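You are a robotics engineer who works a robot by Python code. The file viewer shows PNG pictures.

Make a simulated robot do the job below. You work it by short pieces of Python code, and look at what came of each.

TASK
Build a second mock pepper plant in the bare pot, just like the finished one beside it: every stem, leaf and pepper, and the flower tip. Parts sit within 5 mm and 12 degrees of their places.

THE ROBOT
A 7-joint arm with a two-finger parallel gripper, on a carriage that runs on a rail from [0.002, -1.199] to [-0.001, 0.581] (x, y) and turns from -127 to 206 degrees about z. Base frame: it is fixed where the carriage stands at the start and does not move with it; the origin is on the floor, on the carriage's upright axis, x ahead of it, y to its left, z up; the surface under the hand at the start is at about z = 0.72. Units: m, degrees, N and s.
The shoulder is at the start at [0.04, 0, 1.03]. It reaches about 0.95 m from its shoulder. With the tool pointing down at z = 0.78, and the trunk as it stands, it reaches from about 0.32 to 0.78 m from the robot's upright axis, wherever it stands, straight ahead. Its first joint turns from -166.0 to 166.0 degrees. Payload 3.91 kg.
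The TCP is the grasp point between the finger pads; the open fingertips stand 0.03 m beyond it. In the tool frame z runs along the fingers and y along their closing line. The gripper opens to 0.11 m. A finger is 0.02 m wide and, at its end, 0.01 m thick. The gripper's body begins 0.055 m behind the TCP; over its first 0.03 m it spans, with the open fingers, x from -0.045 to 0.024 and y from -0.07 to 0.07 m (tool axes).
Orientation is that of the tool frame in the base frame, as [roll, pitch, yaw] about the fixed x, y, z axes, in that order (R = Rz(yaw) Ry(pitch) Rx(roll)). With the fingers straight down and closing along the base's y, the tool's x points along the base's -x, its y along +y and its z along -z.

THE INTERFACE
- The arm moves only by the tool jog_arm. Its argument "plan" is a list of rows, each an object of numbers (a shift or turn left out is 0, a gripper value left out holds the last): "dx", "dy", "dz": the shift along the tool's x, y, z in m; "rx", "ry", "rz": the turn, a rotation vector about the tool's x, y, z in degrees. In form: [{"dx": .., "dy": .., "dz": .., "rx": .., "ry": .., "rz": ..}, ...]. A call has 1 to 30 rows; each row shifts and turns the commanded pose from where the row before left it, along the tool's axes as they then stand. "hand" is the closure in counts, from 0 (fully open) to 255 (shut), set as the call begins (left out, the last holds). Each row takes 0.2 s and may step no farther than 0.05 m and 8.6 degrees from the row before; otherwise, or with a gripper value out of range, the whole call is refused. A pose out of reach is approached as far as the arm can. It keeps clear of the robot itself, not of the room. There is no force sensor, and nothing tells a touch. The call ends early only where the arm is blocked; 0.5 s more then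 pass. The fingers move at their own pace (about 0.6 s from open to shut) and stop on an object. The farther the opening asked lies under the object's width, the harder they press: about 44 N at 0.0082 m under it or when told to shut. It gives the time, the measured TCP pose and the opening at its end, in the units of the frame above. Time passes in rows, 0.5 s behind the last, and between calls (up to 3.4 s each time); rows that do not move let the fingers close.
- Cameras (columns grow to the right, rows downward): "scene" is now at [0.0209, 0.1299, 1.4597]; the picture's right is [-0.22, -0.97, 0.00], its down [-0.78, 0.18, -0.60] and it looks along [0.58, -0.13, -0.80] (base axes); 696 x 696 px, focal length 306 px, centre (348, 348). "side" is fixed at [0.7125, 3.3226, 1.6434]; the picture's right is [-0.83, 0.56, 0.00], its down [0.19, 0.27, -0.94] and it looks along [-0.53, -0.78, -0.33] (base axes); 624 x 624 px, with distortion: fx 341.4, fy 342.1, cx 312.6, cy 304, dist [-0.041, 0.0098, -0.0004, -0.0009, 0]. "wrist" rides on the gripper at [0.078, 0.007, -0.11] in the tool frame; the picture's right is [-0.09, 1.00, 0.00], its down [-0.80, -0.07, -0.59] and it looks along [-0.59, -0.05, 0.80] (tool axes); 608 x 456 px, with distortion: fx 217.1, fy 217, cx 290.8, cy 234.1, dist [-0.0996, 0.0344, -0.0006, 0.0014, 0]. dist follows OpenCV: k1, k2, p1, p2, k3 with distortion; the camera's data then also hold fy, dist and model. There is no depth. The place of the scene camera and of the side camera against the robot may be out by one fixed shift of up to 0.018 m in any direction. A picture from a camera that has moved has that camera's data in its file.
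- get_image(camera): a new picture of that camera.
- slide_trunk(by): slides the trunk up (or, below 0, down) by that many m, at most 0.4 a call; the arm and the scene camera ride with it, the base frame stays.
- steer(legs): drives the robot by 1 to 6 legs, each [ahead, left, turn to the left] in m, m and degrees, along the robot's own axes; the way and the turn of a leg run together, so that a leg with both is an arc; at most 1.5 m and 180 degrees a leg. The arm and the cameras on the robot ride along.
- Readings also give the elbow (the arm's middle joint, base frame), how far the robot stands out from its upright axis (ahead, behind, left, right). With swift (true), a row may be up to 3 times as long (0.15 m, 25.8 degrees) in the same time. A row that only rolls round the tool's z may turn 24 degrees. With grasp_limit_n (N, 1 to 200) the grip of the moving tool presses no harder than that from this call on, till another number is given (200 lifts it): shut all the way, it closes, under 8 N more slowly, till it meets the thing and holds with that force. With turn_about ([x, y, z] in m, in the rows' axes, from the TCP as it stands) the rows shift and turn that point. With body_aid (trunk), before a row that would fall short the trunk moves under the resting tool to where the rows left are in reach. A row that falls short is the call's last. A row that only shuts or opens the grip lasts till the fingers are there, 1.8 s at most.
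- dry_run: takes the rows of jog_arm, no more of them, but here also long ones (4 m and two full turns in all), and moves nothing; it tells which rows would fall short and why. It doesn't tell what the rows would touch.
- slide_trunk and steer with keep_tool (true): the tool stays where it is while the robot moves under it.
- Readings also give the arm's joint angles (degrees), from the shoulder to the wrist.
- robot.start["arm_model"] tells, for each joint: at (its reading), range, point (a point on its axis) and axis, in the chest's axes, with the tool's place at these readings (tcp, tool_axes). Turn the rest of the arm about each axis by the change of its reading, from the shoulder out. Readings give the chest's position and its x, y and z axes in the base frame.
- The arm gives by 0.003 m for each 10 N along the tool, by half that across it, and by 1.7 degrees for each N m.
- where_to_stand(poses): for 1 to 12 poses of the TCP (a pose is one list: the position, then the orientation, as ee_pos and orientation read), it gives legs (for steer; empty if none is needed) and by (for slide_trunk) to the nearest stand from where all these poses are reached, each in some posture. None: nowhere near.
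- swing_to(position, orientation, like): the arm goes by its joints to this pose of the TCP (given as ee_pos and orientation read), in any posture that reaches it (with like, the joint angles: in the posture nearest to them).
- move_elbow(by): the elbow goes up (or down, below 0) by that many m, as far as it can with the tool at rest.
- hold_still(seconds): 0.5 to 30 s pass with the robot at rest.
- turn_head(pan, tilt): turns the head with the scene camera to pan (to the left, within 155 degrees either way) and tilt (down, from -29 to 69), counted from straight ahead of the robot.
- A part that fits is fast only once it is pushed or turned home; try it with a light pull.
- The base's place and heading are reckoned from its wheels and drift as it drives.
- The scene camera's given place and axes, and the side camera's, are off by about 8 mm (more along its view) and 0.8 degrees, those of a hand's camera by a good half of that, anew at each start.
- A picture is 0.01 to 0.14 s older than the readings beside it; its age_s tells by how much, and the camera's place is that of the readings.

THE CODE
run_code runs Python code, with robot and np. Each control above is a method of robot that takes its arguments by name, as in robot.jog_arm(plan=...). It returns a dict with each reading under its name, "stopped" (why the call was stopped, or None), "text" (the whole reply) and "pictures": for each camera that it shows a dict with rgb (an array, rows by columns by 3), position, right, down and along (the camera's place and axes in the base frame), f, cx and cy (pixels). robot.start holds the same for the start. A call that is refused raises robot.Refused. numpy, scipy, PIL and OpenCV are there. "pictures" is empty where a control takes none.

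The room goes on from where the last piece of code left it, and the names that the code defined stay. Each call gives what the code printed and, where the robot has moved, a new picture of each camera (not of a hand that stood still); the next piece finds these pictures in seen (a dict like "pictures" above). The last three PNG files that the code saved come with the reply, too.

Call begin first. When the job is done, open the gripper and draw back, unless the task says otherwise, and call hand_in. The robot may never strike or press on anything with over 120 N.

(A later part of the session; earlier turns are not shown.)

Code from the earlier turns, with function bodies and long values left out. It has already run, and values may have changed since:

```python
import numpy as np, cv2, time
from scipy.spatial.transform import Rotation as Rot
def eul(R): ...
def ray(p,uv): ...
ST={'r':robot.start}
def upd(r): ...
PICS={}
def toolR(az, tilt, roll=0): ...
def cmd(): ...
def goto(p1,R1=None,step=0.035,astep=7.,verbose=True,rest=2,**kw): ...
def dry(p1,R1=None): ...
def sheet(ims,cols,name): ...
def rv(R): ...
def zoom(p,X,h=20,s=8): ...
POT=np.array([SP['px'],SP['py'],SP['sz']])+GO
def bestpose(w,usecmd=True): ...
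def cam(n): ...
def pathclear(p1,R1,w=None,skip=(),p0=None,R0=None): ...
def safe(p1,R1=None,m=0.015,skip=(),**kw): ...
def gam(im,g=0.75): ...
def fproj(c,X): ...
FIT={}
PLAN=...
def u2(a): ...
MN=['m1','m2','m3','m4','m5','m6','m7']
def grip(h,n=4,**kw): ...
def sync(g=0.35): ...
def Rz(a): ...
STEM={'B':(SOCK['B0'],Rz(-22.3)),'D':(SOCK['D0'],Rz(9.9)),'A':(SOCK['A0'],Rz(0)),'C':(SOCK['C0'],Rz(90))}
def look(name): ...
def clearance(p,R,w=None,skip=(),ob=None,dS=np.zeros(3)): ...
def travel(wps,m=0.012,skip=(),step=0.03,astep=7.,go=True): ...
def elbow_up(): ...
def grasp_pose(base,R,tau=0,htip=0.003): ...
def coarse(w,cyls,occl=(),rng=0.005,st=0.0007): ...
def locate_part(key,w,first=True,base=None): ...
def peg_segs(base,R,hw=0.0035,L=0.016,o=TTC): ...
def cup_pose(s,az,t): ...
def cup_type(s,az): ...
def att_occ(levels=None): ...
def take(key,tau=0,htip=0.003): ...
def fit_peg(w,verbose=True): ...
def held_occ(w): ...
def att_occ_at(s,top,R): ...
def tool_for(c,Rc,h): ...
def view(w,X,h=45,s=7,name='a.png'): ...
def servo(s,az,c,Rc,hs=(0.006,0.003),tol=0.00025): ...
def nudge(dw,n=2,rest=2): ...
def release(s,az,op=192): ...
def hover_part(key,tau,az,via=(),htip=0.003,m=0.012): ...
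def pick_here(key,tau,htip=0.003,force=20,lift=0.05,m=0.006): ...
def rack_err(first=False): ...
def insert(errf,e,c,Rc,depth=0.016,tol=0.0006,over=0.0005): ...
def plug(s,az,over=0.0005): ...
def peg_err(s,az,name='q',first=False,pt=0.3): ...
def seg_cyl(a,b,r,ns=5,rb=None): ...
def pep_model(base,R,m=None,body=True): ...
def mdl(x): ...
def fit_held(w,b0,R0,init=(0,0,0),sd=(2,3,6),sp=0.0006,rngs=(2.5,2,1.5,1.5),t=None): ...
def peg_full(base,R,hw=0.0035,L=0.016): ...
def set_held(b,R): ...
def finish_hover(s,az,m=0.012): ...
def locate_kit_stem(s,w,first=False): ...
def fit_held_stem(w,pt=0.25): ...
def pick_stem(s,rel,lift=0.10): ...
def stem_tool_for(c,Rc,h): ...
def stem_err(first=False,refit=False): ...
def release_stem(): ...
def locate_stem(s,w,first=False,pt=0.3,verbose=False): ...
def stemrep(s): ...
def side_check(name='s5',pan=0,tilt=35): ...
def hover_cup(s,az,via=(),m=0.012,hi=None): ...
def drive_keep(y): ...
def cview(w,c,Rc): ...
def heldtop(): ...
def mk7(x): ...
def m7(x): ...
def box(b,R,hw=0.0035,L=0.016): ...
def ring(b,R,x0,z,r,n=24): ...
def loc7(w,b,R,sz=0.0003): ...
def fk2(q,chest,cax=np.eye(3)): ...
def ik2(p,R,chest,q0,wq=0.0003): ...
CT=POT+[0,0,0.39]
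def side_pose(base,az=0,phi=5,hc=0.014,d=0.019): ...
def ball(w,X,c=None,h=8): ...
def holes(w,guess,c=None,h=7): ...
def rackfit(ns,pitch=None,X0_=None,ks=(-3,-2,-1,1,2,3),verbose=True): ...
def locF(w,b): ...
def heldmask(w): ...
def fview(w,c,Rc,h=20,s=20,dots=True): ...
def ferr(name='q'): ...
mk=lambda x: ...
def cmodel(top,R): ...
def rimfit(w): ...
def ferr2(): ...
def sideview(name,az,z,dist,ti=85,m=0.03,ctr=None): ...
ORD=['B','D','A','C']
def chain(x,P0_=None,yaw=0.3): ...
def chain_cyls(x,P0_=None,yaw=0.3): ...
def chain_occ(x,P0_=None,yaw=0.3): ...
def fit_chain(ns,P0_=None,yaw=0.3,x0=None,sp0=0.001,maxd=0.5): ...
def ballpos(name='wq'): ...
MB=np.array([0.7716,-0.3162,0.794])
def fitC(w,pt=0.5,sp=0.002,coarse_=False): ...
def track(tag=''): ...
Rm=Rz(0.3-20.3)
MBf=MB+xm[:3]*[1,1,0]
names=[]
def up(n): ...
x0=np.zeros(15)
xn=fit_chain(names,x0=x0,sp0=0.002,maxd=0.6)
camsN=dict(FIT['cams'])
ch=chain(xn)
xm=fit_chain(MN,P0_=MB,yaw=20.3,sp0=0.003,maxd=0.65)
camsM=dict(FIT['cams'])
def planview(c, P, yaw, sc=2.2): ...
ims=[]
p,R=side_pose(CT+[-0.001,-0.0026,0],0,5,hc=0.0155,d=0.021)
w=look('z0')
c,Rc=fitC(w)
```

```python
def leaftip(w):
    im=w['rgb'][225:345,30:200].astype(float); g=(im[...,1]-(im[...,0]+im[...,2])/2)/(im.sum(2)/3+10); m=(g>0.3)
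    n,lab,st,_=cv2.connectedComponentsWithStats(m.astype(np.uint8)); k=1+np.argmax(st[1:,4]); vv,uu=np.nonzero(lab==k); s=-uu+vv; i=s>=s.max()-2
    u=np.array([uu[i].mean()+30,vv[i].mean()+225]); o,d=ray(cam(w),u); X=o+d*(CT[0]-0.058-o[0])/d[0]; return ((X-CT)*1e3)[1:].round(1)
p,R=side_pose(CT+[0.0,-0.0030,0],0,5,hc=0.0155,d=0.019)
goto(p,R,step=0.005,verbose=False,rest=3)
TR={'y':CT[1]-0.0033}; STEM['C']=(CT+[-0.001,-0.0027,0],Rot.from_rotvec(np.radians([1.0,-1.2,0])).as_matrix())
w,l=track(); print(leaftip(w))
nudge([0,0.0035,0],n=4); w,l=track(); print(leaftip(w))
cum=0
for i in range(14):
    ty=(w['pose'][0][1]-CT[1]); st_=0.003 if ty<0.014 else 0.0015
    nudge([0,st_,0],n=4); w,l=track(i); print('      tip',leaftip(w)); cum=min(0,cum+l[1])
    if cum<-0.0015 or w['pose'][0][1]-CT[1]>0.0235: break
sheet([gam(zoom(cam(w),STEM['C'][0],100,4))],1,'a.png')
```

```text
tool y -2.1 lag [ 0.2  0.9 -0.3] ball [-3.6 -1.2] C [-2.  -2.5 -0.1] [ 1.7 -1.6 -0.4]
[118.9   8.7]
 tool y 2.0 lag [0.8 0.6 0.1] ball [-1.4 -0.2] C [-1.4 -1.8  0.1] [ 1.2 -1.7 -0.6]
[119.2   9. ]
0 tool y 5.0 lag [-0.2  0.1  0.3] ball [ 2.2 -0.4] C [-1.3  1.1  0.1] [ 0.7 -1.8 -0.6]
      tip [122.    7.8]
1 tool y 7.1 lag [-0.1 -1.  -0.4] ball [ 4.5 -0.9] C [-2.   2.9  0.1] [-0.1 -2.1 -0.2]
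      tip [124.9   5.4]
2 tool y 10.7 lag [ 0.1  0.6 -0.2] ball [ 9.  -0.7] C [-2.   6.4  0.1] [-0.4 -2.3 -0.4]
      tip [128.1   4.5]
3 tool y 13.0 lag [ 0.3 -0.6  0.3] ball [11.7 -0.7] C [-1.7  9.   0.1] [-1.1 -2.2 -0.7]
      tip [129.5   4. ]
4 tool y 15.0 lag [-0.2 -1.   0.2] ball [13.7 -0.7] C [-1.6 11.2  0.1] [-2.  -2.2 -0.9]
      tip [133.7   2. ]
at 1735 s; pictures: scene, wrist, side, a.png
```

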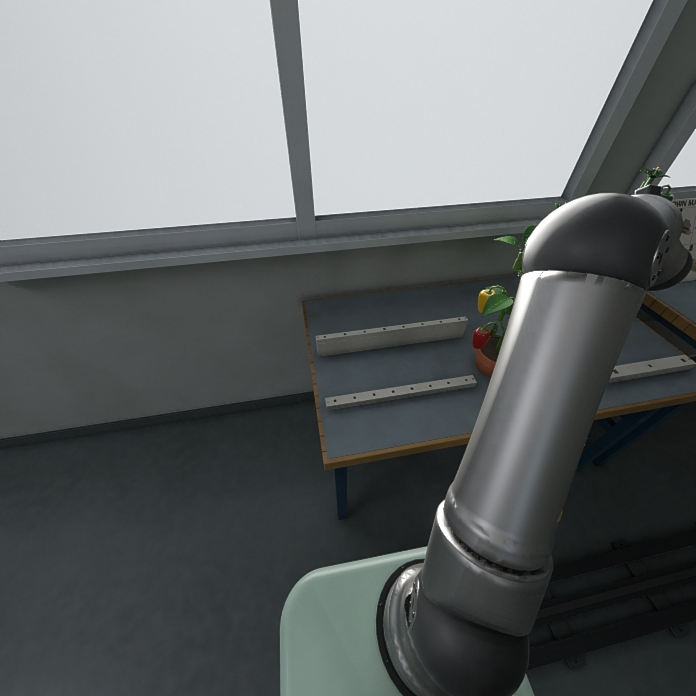

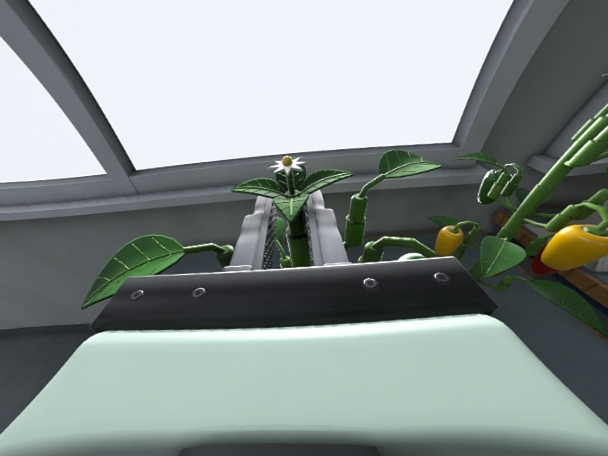

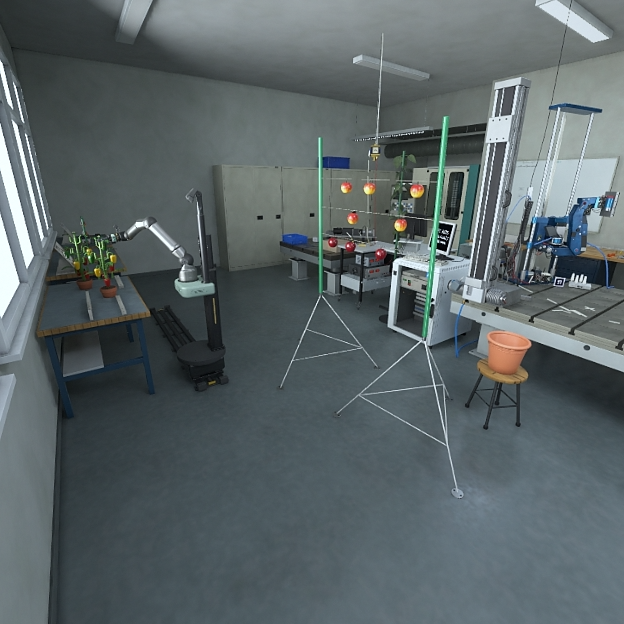

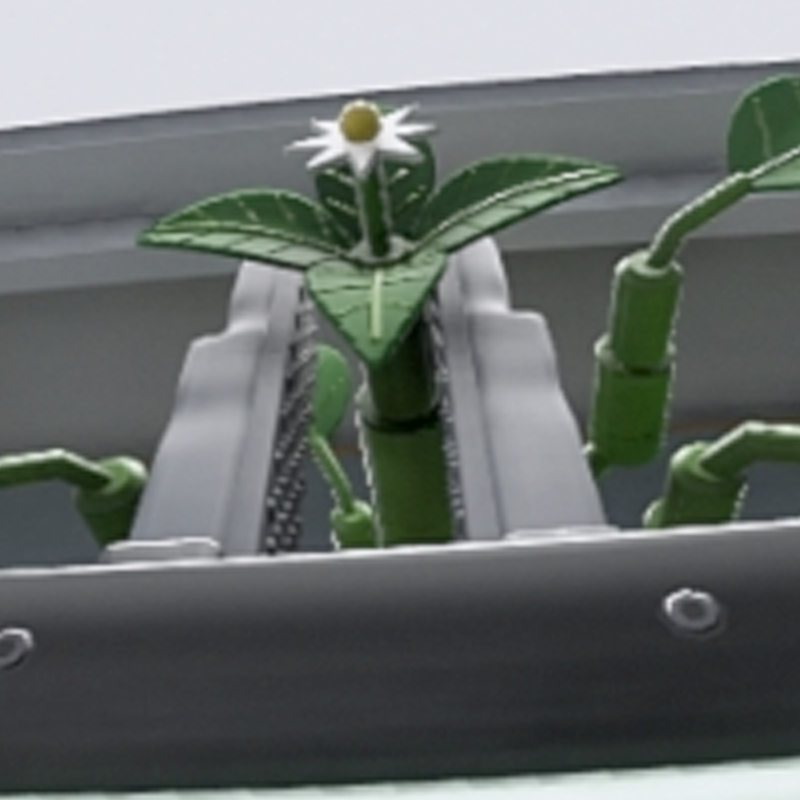

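```python
cum=0
for i in range(7):
    nudge([0,0.0015,0],n=4); w,l=track(i); print('      tip',leaftip(w)); cum=min(0,cum+l[1])
    if cum<-0.002 or w['pose'][0][1]-CT[1]>0.0228: break
sheet([gam(zoom(cam(w),STEM['C'][0],100,4))],1,'a.png')
```

```text
0 tool y 16.6 lag [0.  0.1 0.2] ball [14.9 -0.3] C [-1.3 12.8  0.2] [-2.1 -2.1 -1. ]
      tip [135.1   2.2]
1 tool y 18.6 lag [-0.5  0.5 -0.4] ball [17.1 -0.9] C [-2.1 14.6 -0.1] [-1.9 -2.2 -1. ]
      tip [137.8  -0.2]
2 tool y 19.8 lag [ 0.1 -0.3  0.2] ball [19.2 -0.8] C [-2.  15.5  0.1] [-2.2 -2.4 -0.9]
      tip [138.1   0. ]
3 tool y 21.8 lag [ 0.3  0.6 -0.2] ball [21.7 -0.9] C [-1.8 17.5  0.1] [-2.8 -2.3 -1. ]
      tip [139.4  -0.8]
4 tool y 23.7 lag [0.4 0.3 0.7] ball [24.6 -1.3] C [-2.2 19.  -0.1] [-3.1 -2.3 -0.4]
      tip [141.3  -2.9]
at 1742 s; pictures: scene, wrist, side, a.png
```

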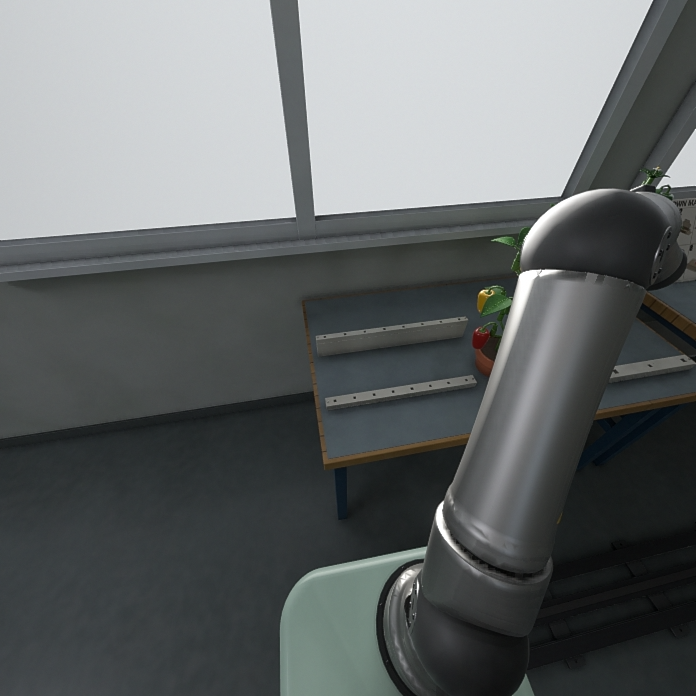

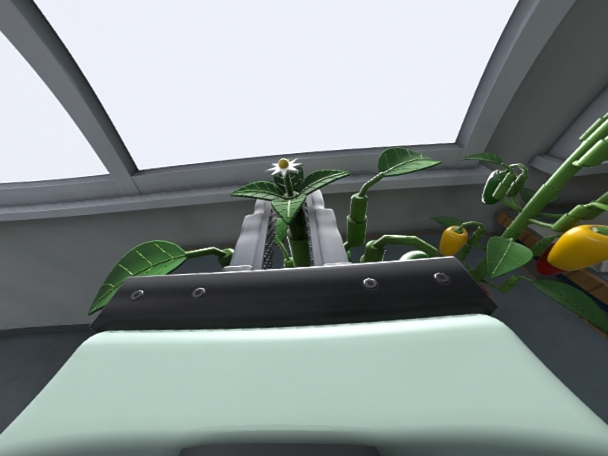

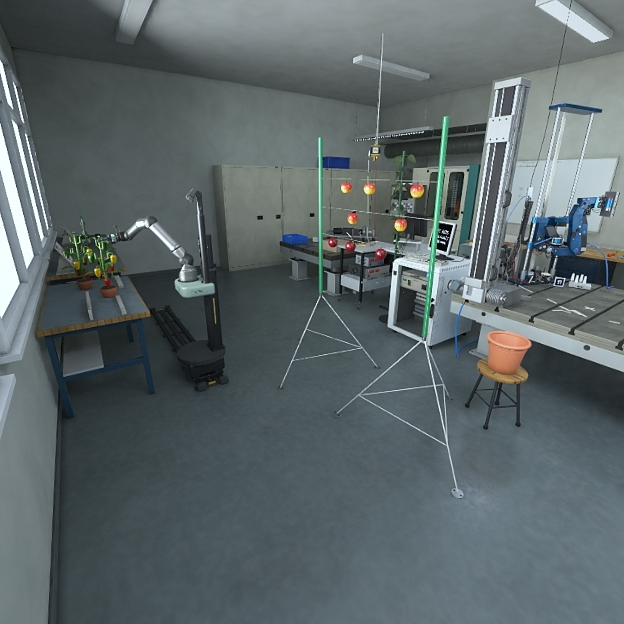

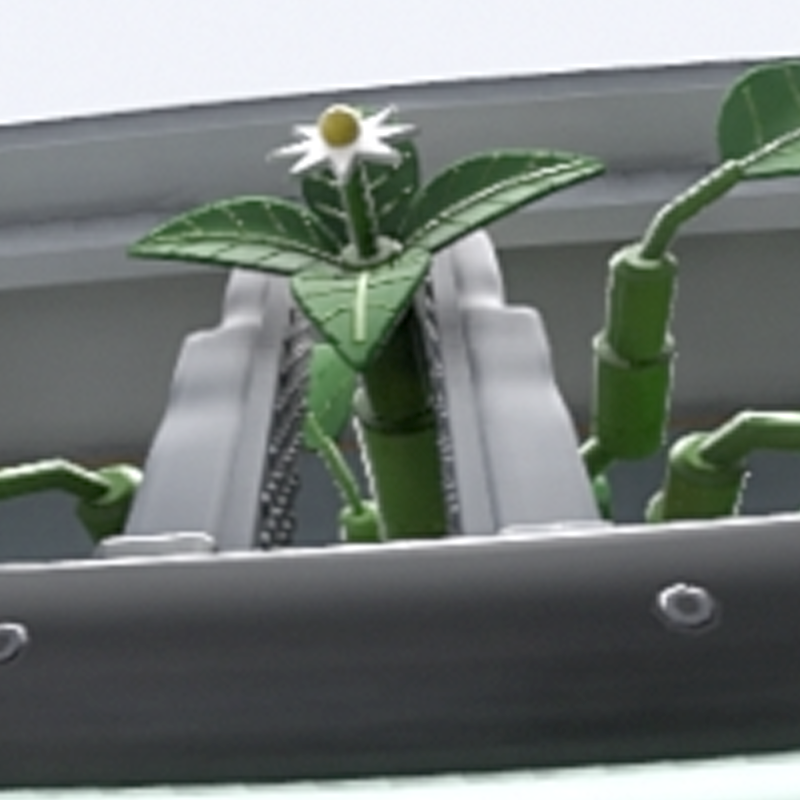

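```python
yprev=TR['y']
for i in range(16):
    ty=w['pose'][0][1]-CT[1]
    nudge([0,-0.0025 if ty>0.009 else -0.0015,0],n=6); w,l=track(i); print('      tip',leaftip(w))
    ty=w['pose'][0][1]; gap=(TR['y']-ty)
    if ty-CT[1]<0.006 and gap>-0.0012 and abs(TR['y']-yprev)<0.0006: print('free'); break
    yprev=TR['y']
sheet([gam(zoom(cam(w),STEM['C'][0],100,4))],1,'a.png')
```

```text
0 tool y 20.6 lag [-0.2 -0.6 -0.7] ball [19.6 -0.7] C [-2.  16.3  0.1] [-2.8 -2.1 -0.3]
      tip [139.9  -1.3]
1 tool y 19.1 lag [-0.3  1.  -0. ] ball [18.3 -0.8] C [-2.4 14.9  0. ] [-3.  -2.  -0.3]
      tip [139.4  -1.8]
2 tool y 16.7 lag [-0.2  0.1  0.3] ball [16. -1.] C [-2.5 12.4  0.1] [-2.6 -2.  -0.1]
      tip [137.   -0.5]
3 tool y 14.2 lag [0.3 0.  0.2] ball [12.7 -0.6] C [-2.3 10.2  0.1] [-2.  -1.9 -0.5]
      tip [133.6   1. ]
4 tool y 11.8 lag [-0.4  0.1 -0. ] ball [10.1 -0.9] C [-2.6  8.   0.1] [-2.1 -1.8 -0.4]
      tip [132.9   0.4]
5 tool y 9.7 lag [-0.2  0.4 -0.2] ball [ 7.6 -1.3] C [-2.7  5.9  0.1] [-1.7 -2.  -0.1]
      tip [131.1   0.7]
6 tool y 6.9 lag [ 0.  -0.3 -0.5] ball [ 3.4 -0.8] C [-2.2  3.   0.1] [-1.1 -2.  -0.1]
      tip [127.4   3.2]
7 tool y 5.4 lag [ 0.1 -0.1  0.6] ball [ 3.  -1.2] C [-2.2  1.6 -0. ] [-0.9 -1.8  0.1]
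      tip [124.4   4.7]
8 tool y 4.1 lag [ 0.7  0.2 -0. ] ball [1.1 0.1] C [-1.2  0.1  0.1] [-0.5 -1.6  0. ]
      tip [121.7   7.4]
9 tool y 3.0 lag [ 0.   0.5 -0.3] ball [-0.6 -0.1] C [-0.9 -1.   0. ] [-0.  -1.5  0.1]
      tip [120.6   7.9]
10 tool y 1.9 lag [-0.4  0.3  0.4] ball [-1.5 -0.9] C [-1.6 -2.3 -0.1] [-0.2 -1.4  1.1]
      tip [121.    6.9]
11 tool y 1.0 lag [-0.3  0.6  0.6] ball [-3.4 -0.9] C [-1.7 -2.2  0.1] [ 0.5 -1.5  0.3]
      tip [121.5   7.1]
12 tool y -0.4 lag [ 0.2  0.2 -0.7] ball [-3.4 -0.5] C [-0.6 -2.2  0.1] [ 0.7 -2.   0.1]
      tip [121.2   7.7]
13 tool y -1.7 lag [ 0.   0.1 -0.3] ball [-3.6 -1.1] C [-2.  -2.3 -0.2] [ 1.7 -2.  -0.3]
      tip [122.1   6.7]
14 tool y -2.8 lag [-0.   0.4  0.3] ball [-3.7 -0.7] C [-2.  -2.6 -0.1] [ 2.3 -1.7 -0.5]
      tip [121.3   7.4]
free
at 1768 s; pictures: scene, wrist, side, a.png
```

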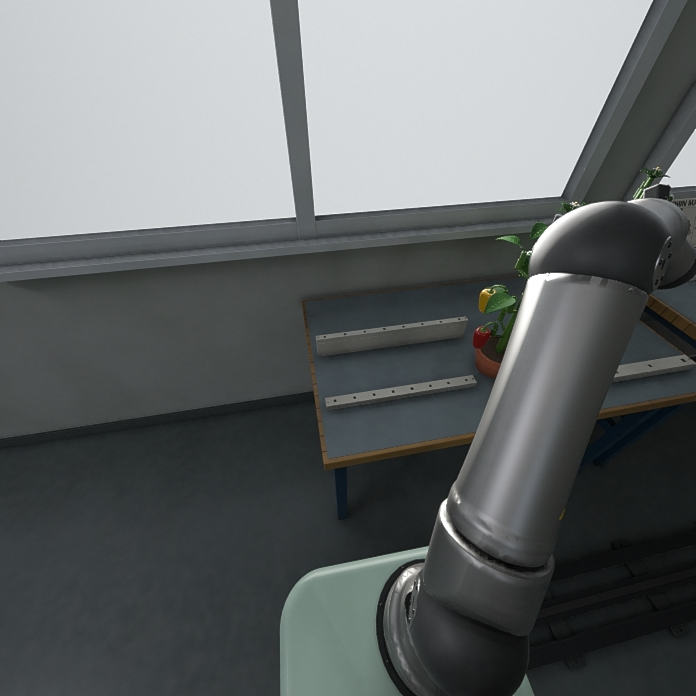

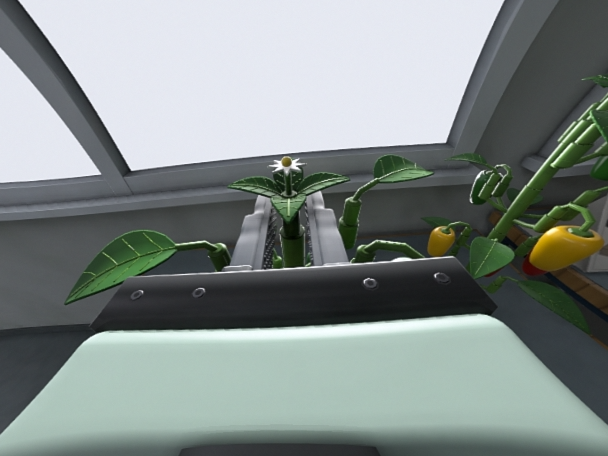

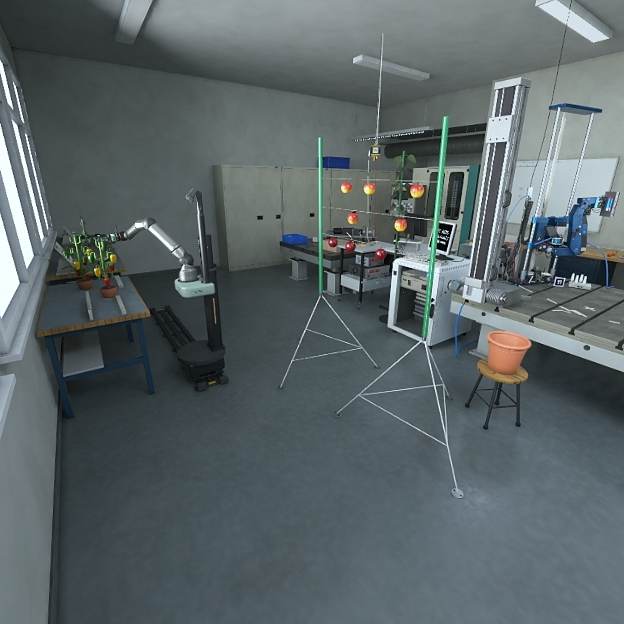

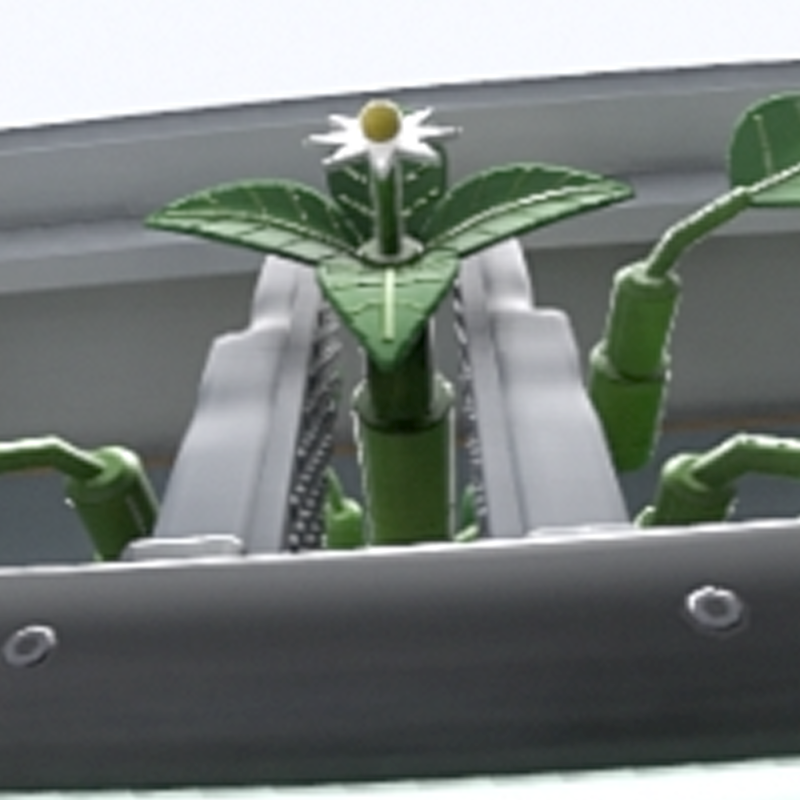

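```python
goto(cmd()[0]+[-0.035,0,0],step=0.004,verbose=False); goto(cmd()[0]+[-0.06,0,0.004],step=0.008,verbose=False,rest=3)
print(ballpos())
safe([0.44,0.058,1.20],toolR(0,85,180),m=0.03,step=0.015,verbose=False); print(clearance(*cmd(),w=0.11)); print(grip(0,4))
names=[]
for i,(az,z,d) in enumerate([(0,1.13,0.19),(0,1.04,0.22),(0,0.95,0.23)]):
    R=toolR(az,85,180); p=np.r_[POT[:2],z]-d*u2(az); print(i,pathclear(p,R),dry(p,R)[:80])
    try: sideview(f'y{i}',az,z,d,m=0.03); names.append(f'y{i}'); print(ST['r']['joint angles'])
    except RuntimeError as ex: print('skip',ex)
sheet([gam(zoom(cam(n),POT+[0,0,z],110,4)) for n,z in zip(names,(0.37,0.27,0.17))],2,'a.png')
```

```text
(array([286.2492, 121.5206]), array([ 0.    , -2.7821,  0.5217]))
(0.0744, 'C115', 'fing-')
0.1102
0 (0.0416, 'A205', 'fing+') every row is in reach
[37.3, 32.2, -40.2, 107.8, 111.8, 88.4, 49.9]
1 (0.0419, 'A205', 'fing+') every row is in reach
[41.0, 41.9, -39.1, 111.9, 114.9, 96.5, 39.4]
2 (0.0672, 'B180', 'fing+') every row is in reach
[47.5, 51.8, -32.0, 111.0, 116.3, 99.1, 29.2]
at 1780 s; pictures: scene, wrist, side, a.png
```

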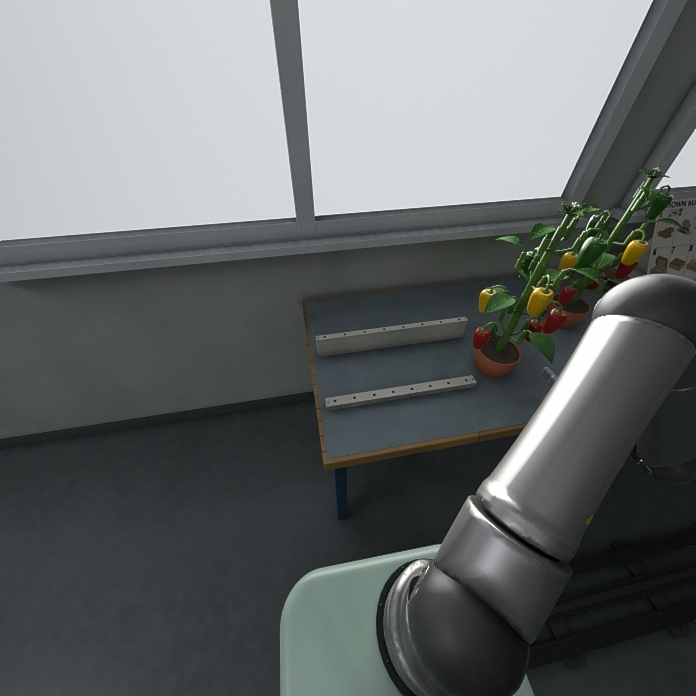

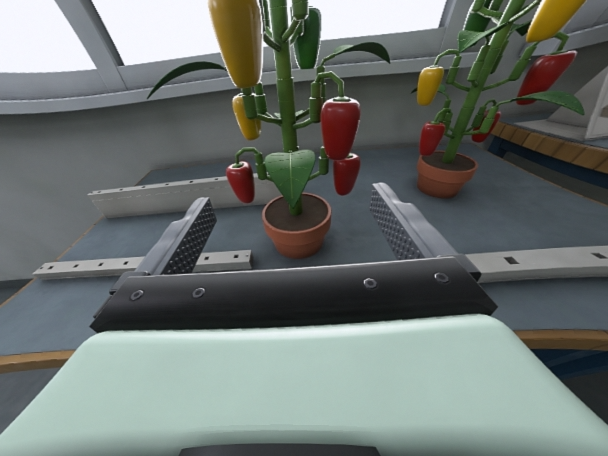

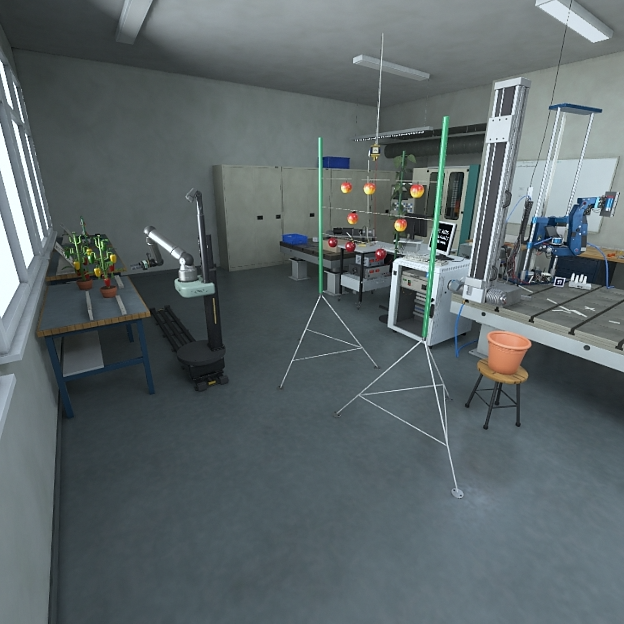

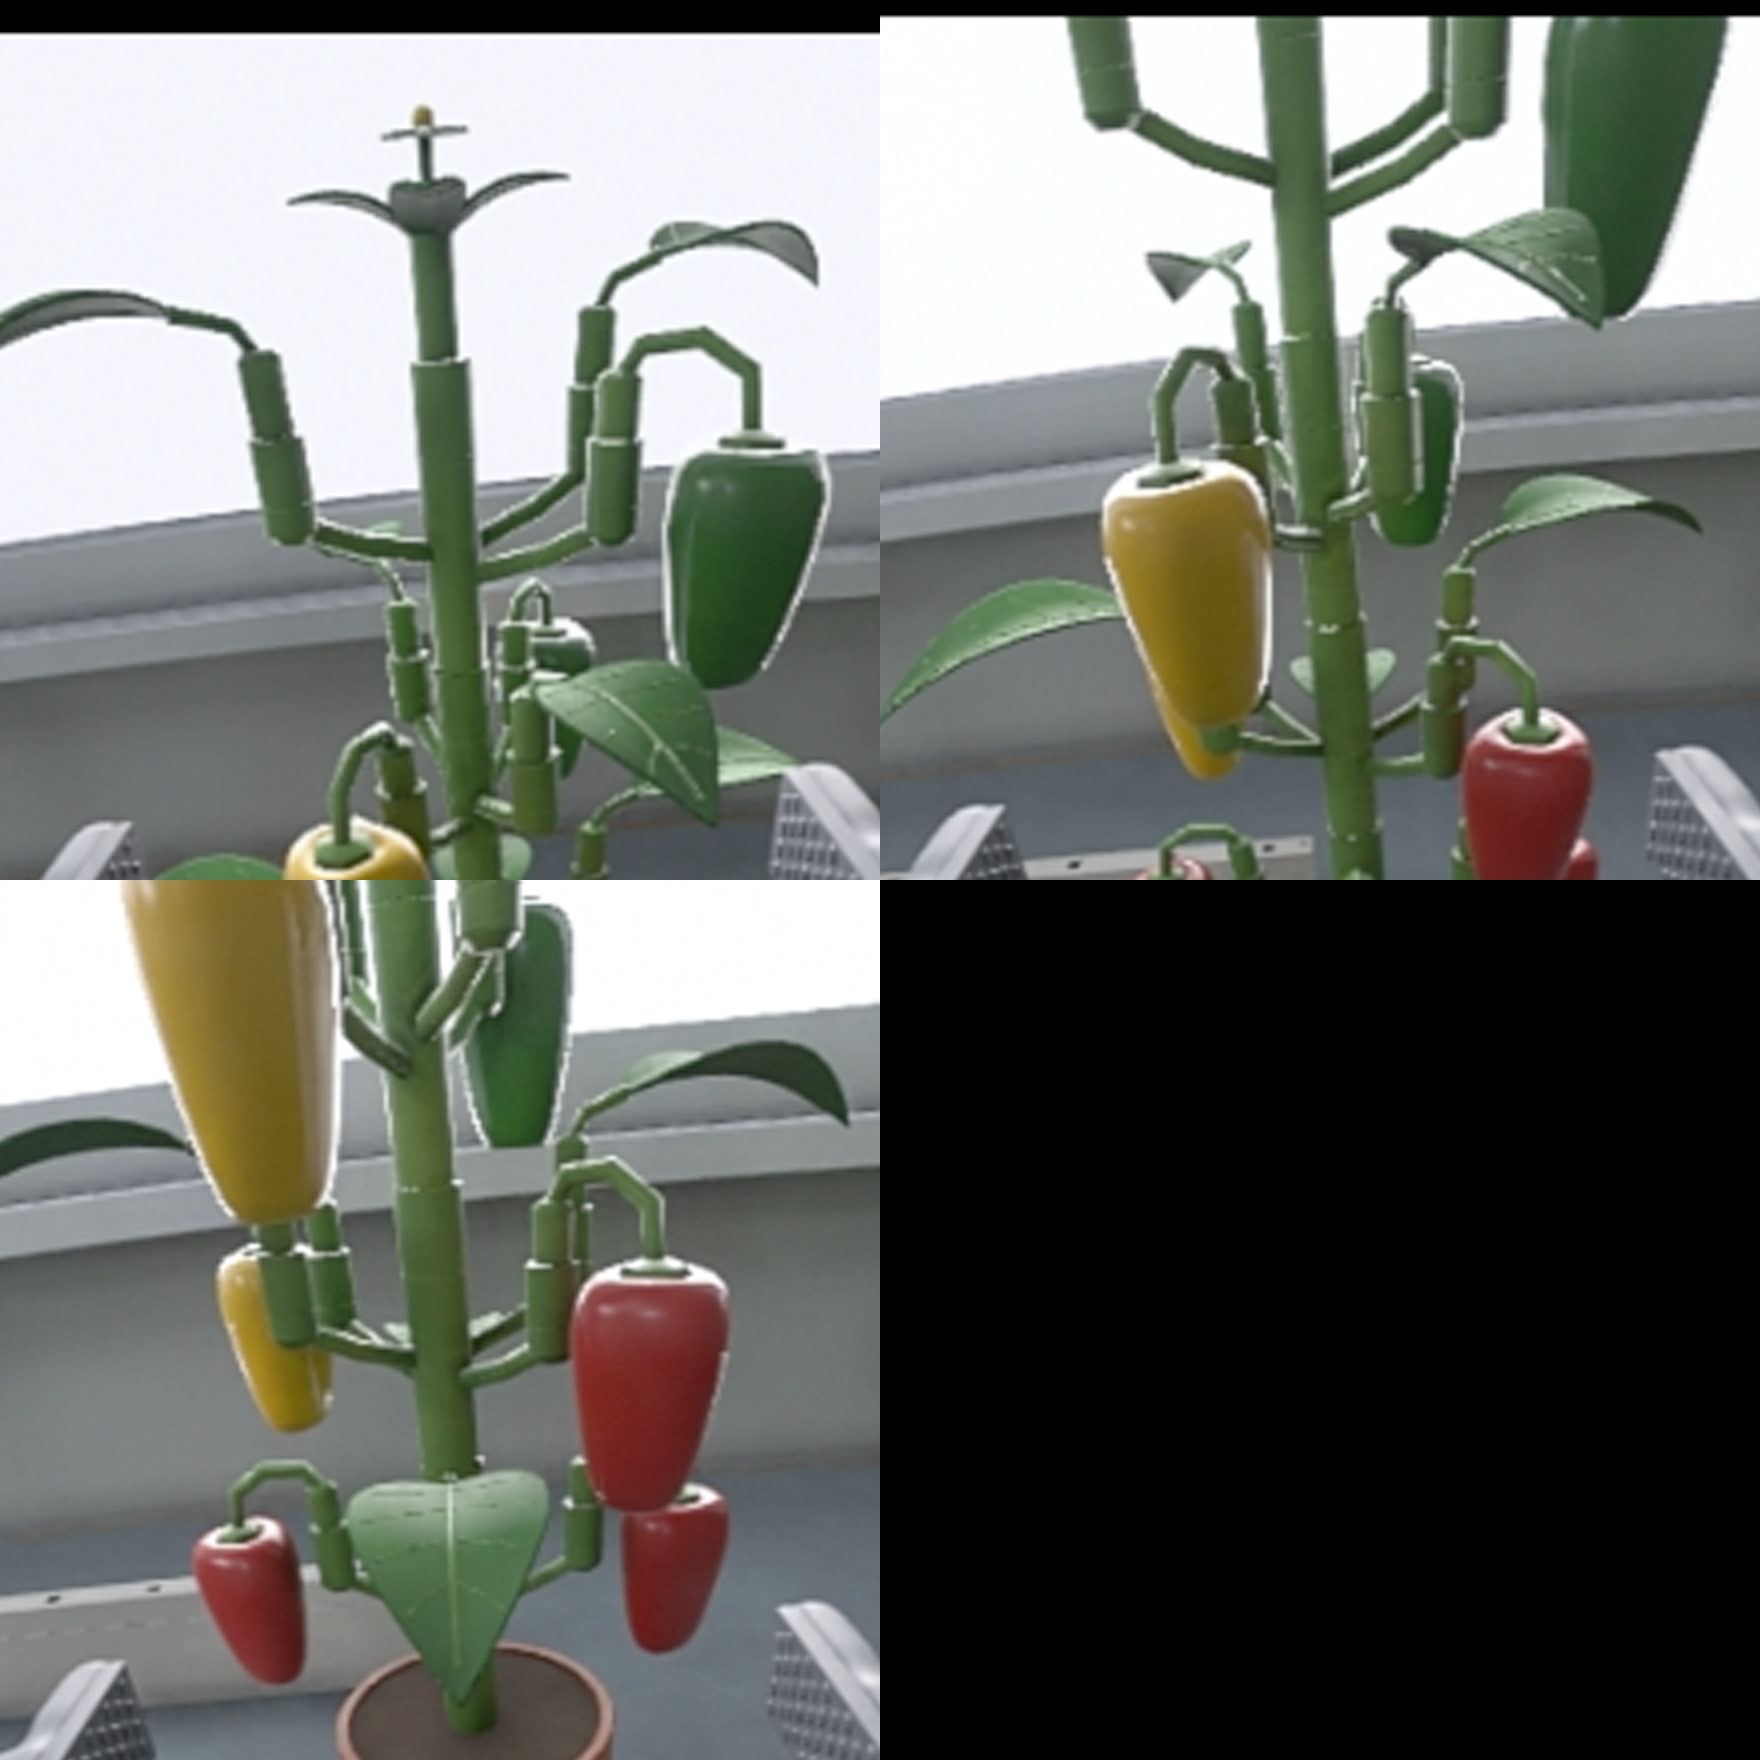

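```python
sideview('y3',0,1.10,0.22); sideview('y4',0,1.21,0.15)
print(ballpos()); upd(robot.hold_still(seconds=30)); print(ballpos())
x0=np.zeros(15); x0[12:14]=np.radians([1.2,-1.0])/10
look('y5'); xf=fit_chain(['y0','y1','y2','y3','y4'],x0=x0,sp0=0.002); ch=chain(xf)
for s in ORD: print(s,((ch[s][0]-POT-xf[:3]-[0,0,PLAN[s]['z']])*1e3).round(1))
r=safe([0.34,0.14,1.27],toolR(0,85,180),m=0.05,step=0.02); print(clearance(*cmd()),r['gripper_width'])
```

```text
(array([288.9605, 116.8952]), array([ 0.    , -2.5956,  0.2297]))
(array([288.8752, 116.5908]), array([ 0.    , -2.7121,  0.4976]))
fit n 1227 med px 0.369
base [-0.1  0.2 -0.1] sd [0.6 0.5 0.3]
B top [ 2.6 -0.1 -0.2] rot [ 0.15  1.31 -0.45] sd [0.18 0.32 0.32]
D top [ 1.4  0.4 -0.2] rot [-0.32 -0.79  0.72] sd [0.1  0.14 0.14]
A top [ 1.6 -0.1 -0.2] rot [ 0.31  0.15 -0.31] sd [0.08 0.08 0.09]
C top [ 0.4 -1.6 -0.2] rot [ 1.   -0.74 -1.8 ] sd [0.07 0.14 0.19]
B [ 2.7 -0.3 -0. ]
D [ 1.5  0.2 -0. ]
A [ 1.7 -0.3 -0. ]
C [ 0.5 -1.9 -0.1]
t 1816.6 pos [0.3409, 0.14, 1.274] ori [-178.0, -85.0, -1.7] w 0.1102 q [34.4, 3.5, -41.7, 115.2, 93.5, 77.6, 62.8] base [-0.0011, 0.5169, -1.3] chestz 1.048 stopped None
(0.3502, 'A205', 'arm') 0.1102
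at 1817 s; pictures: scene, wrist, side
```

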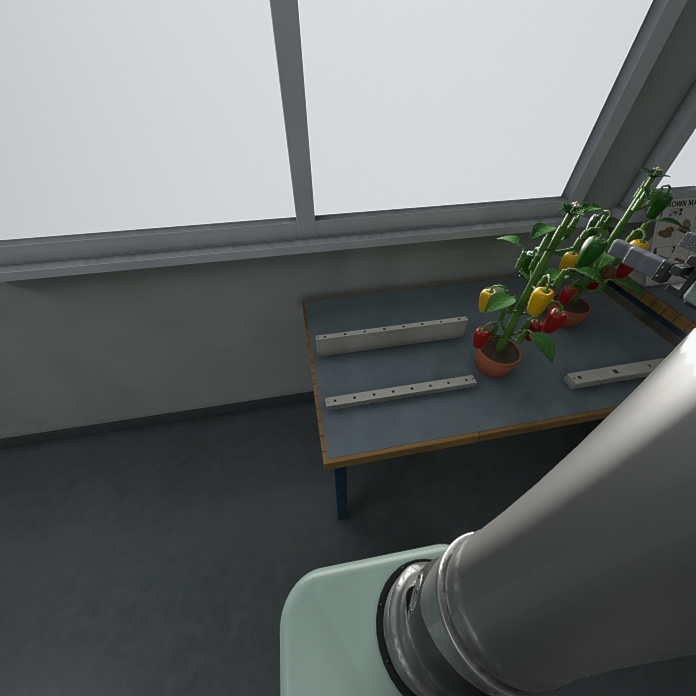

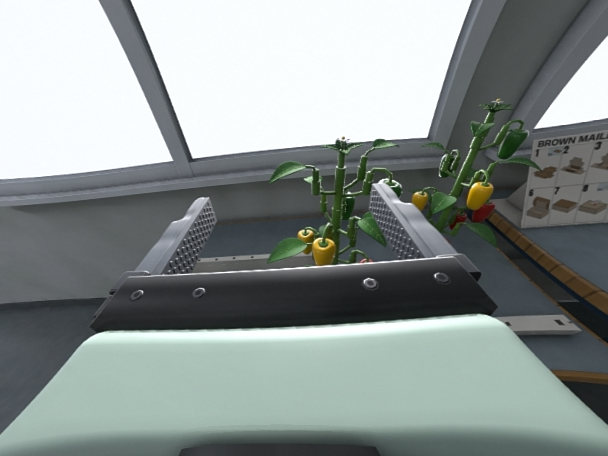

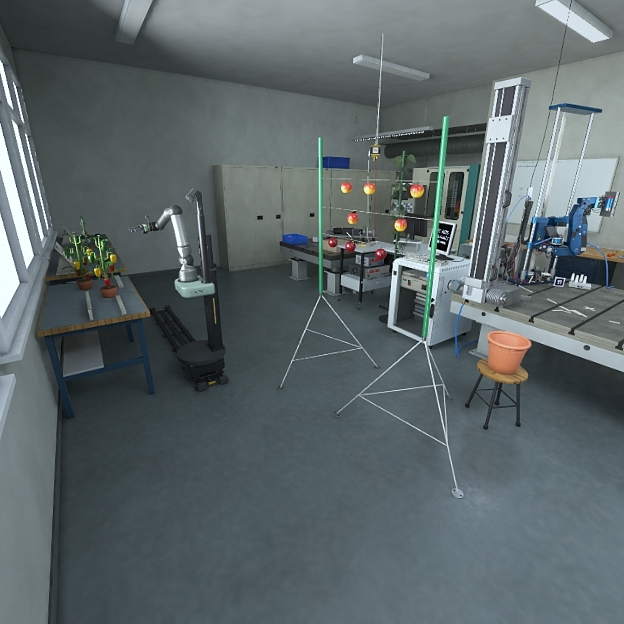

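Request:
hand_in()

```text
Handed in.
```

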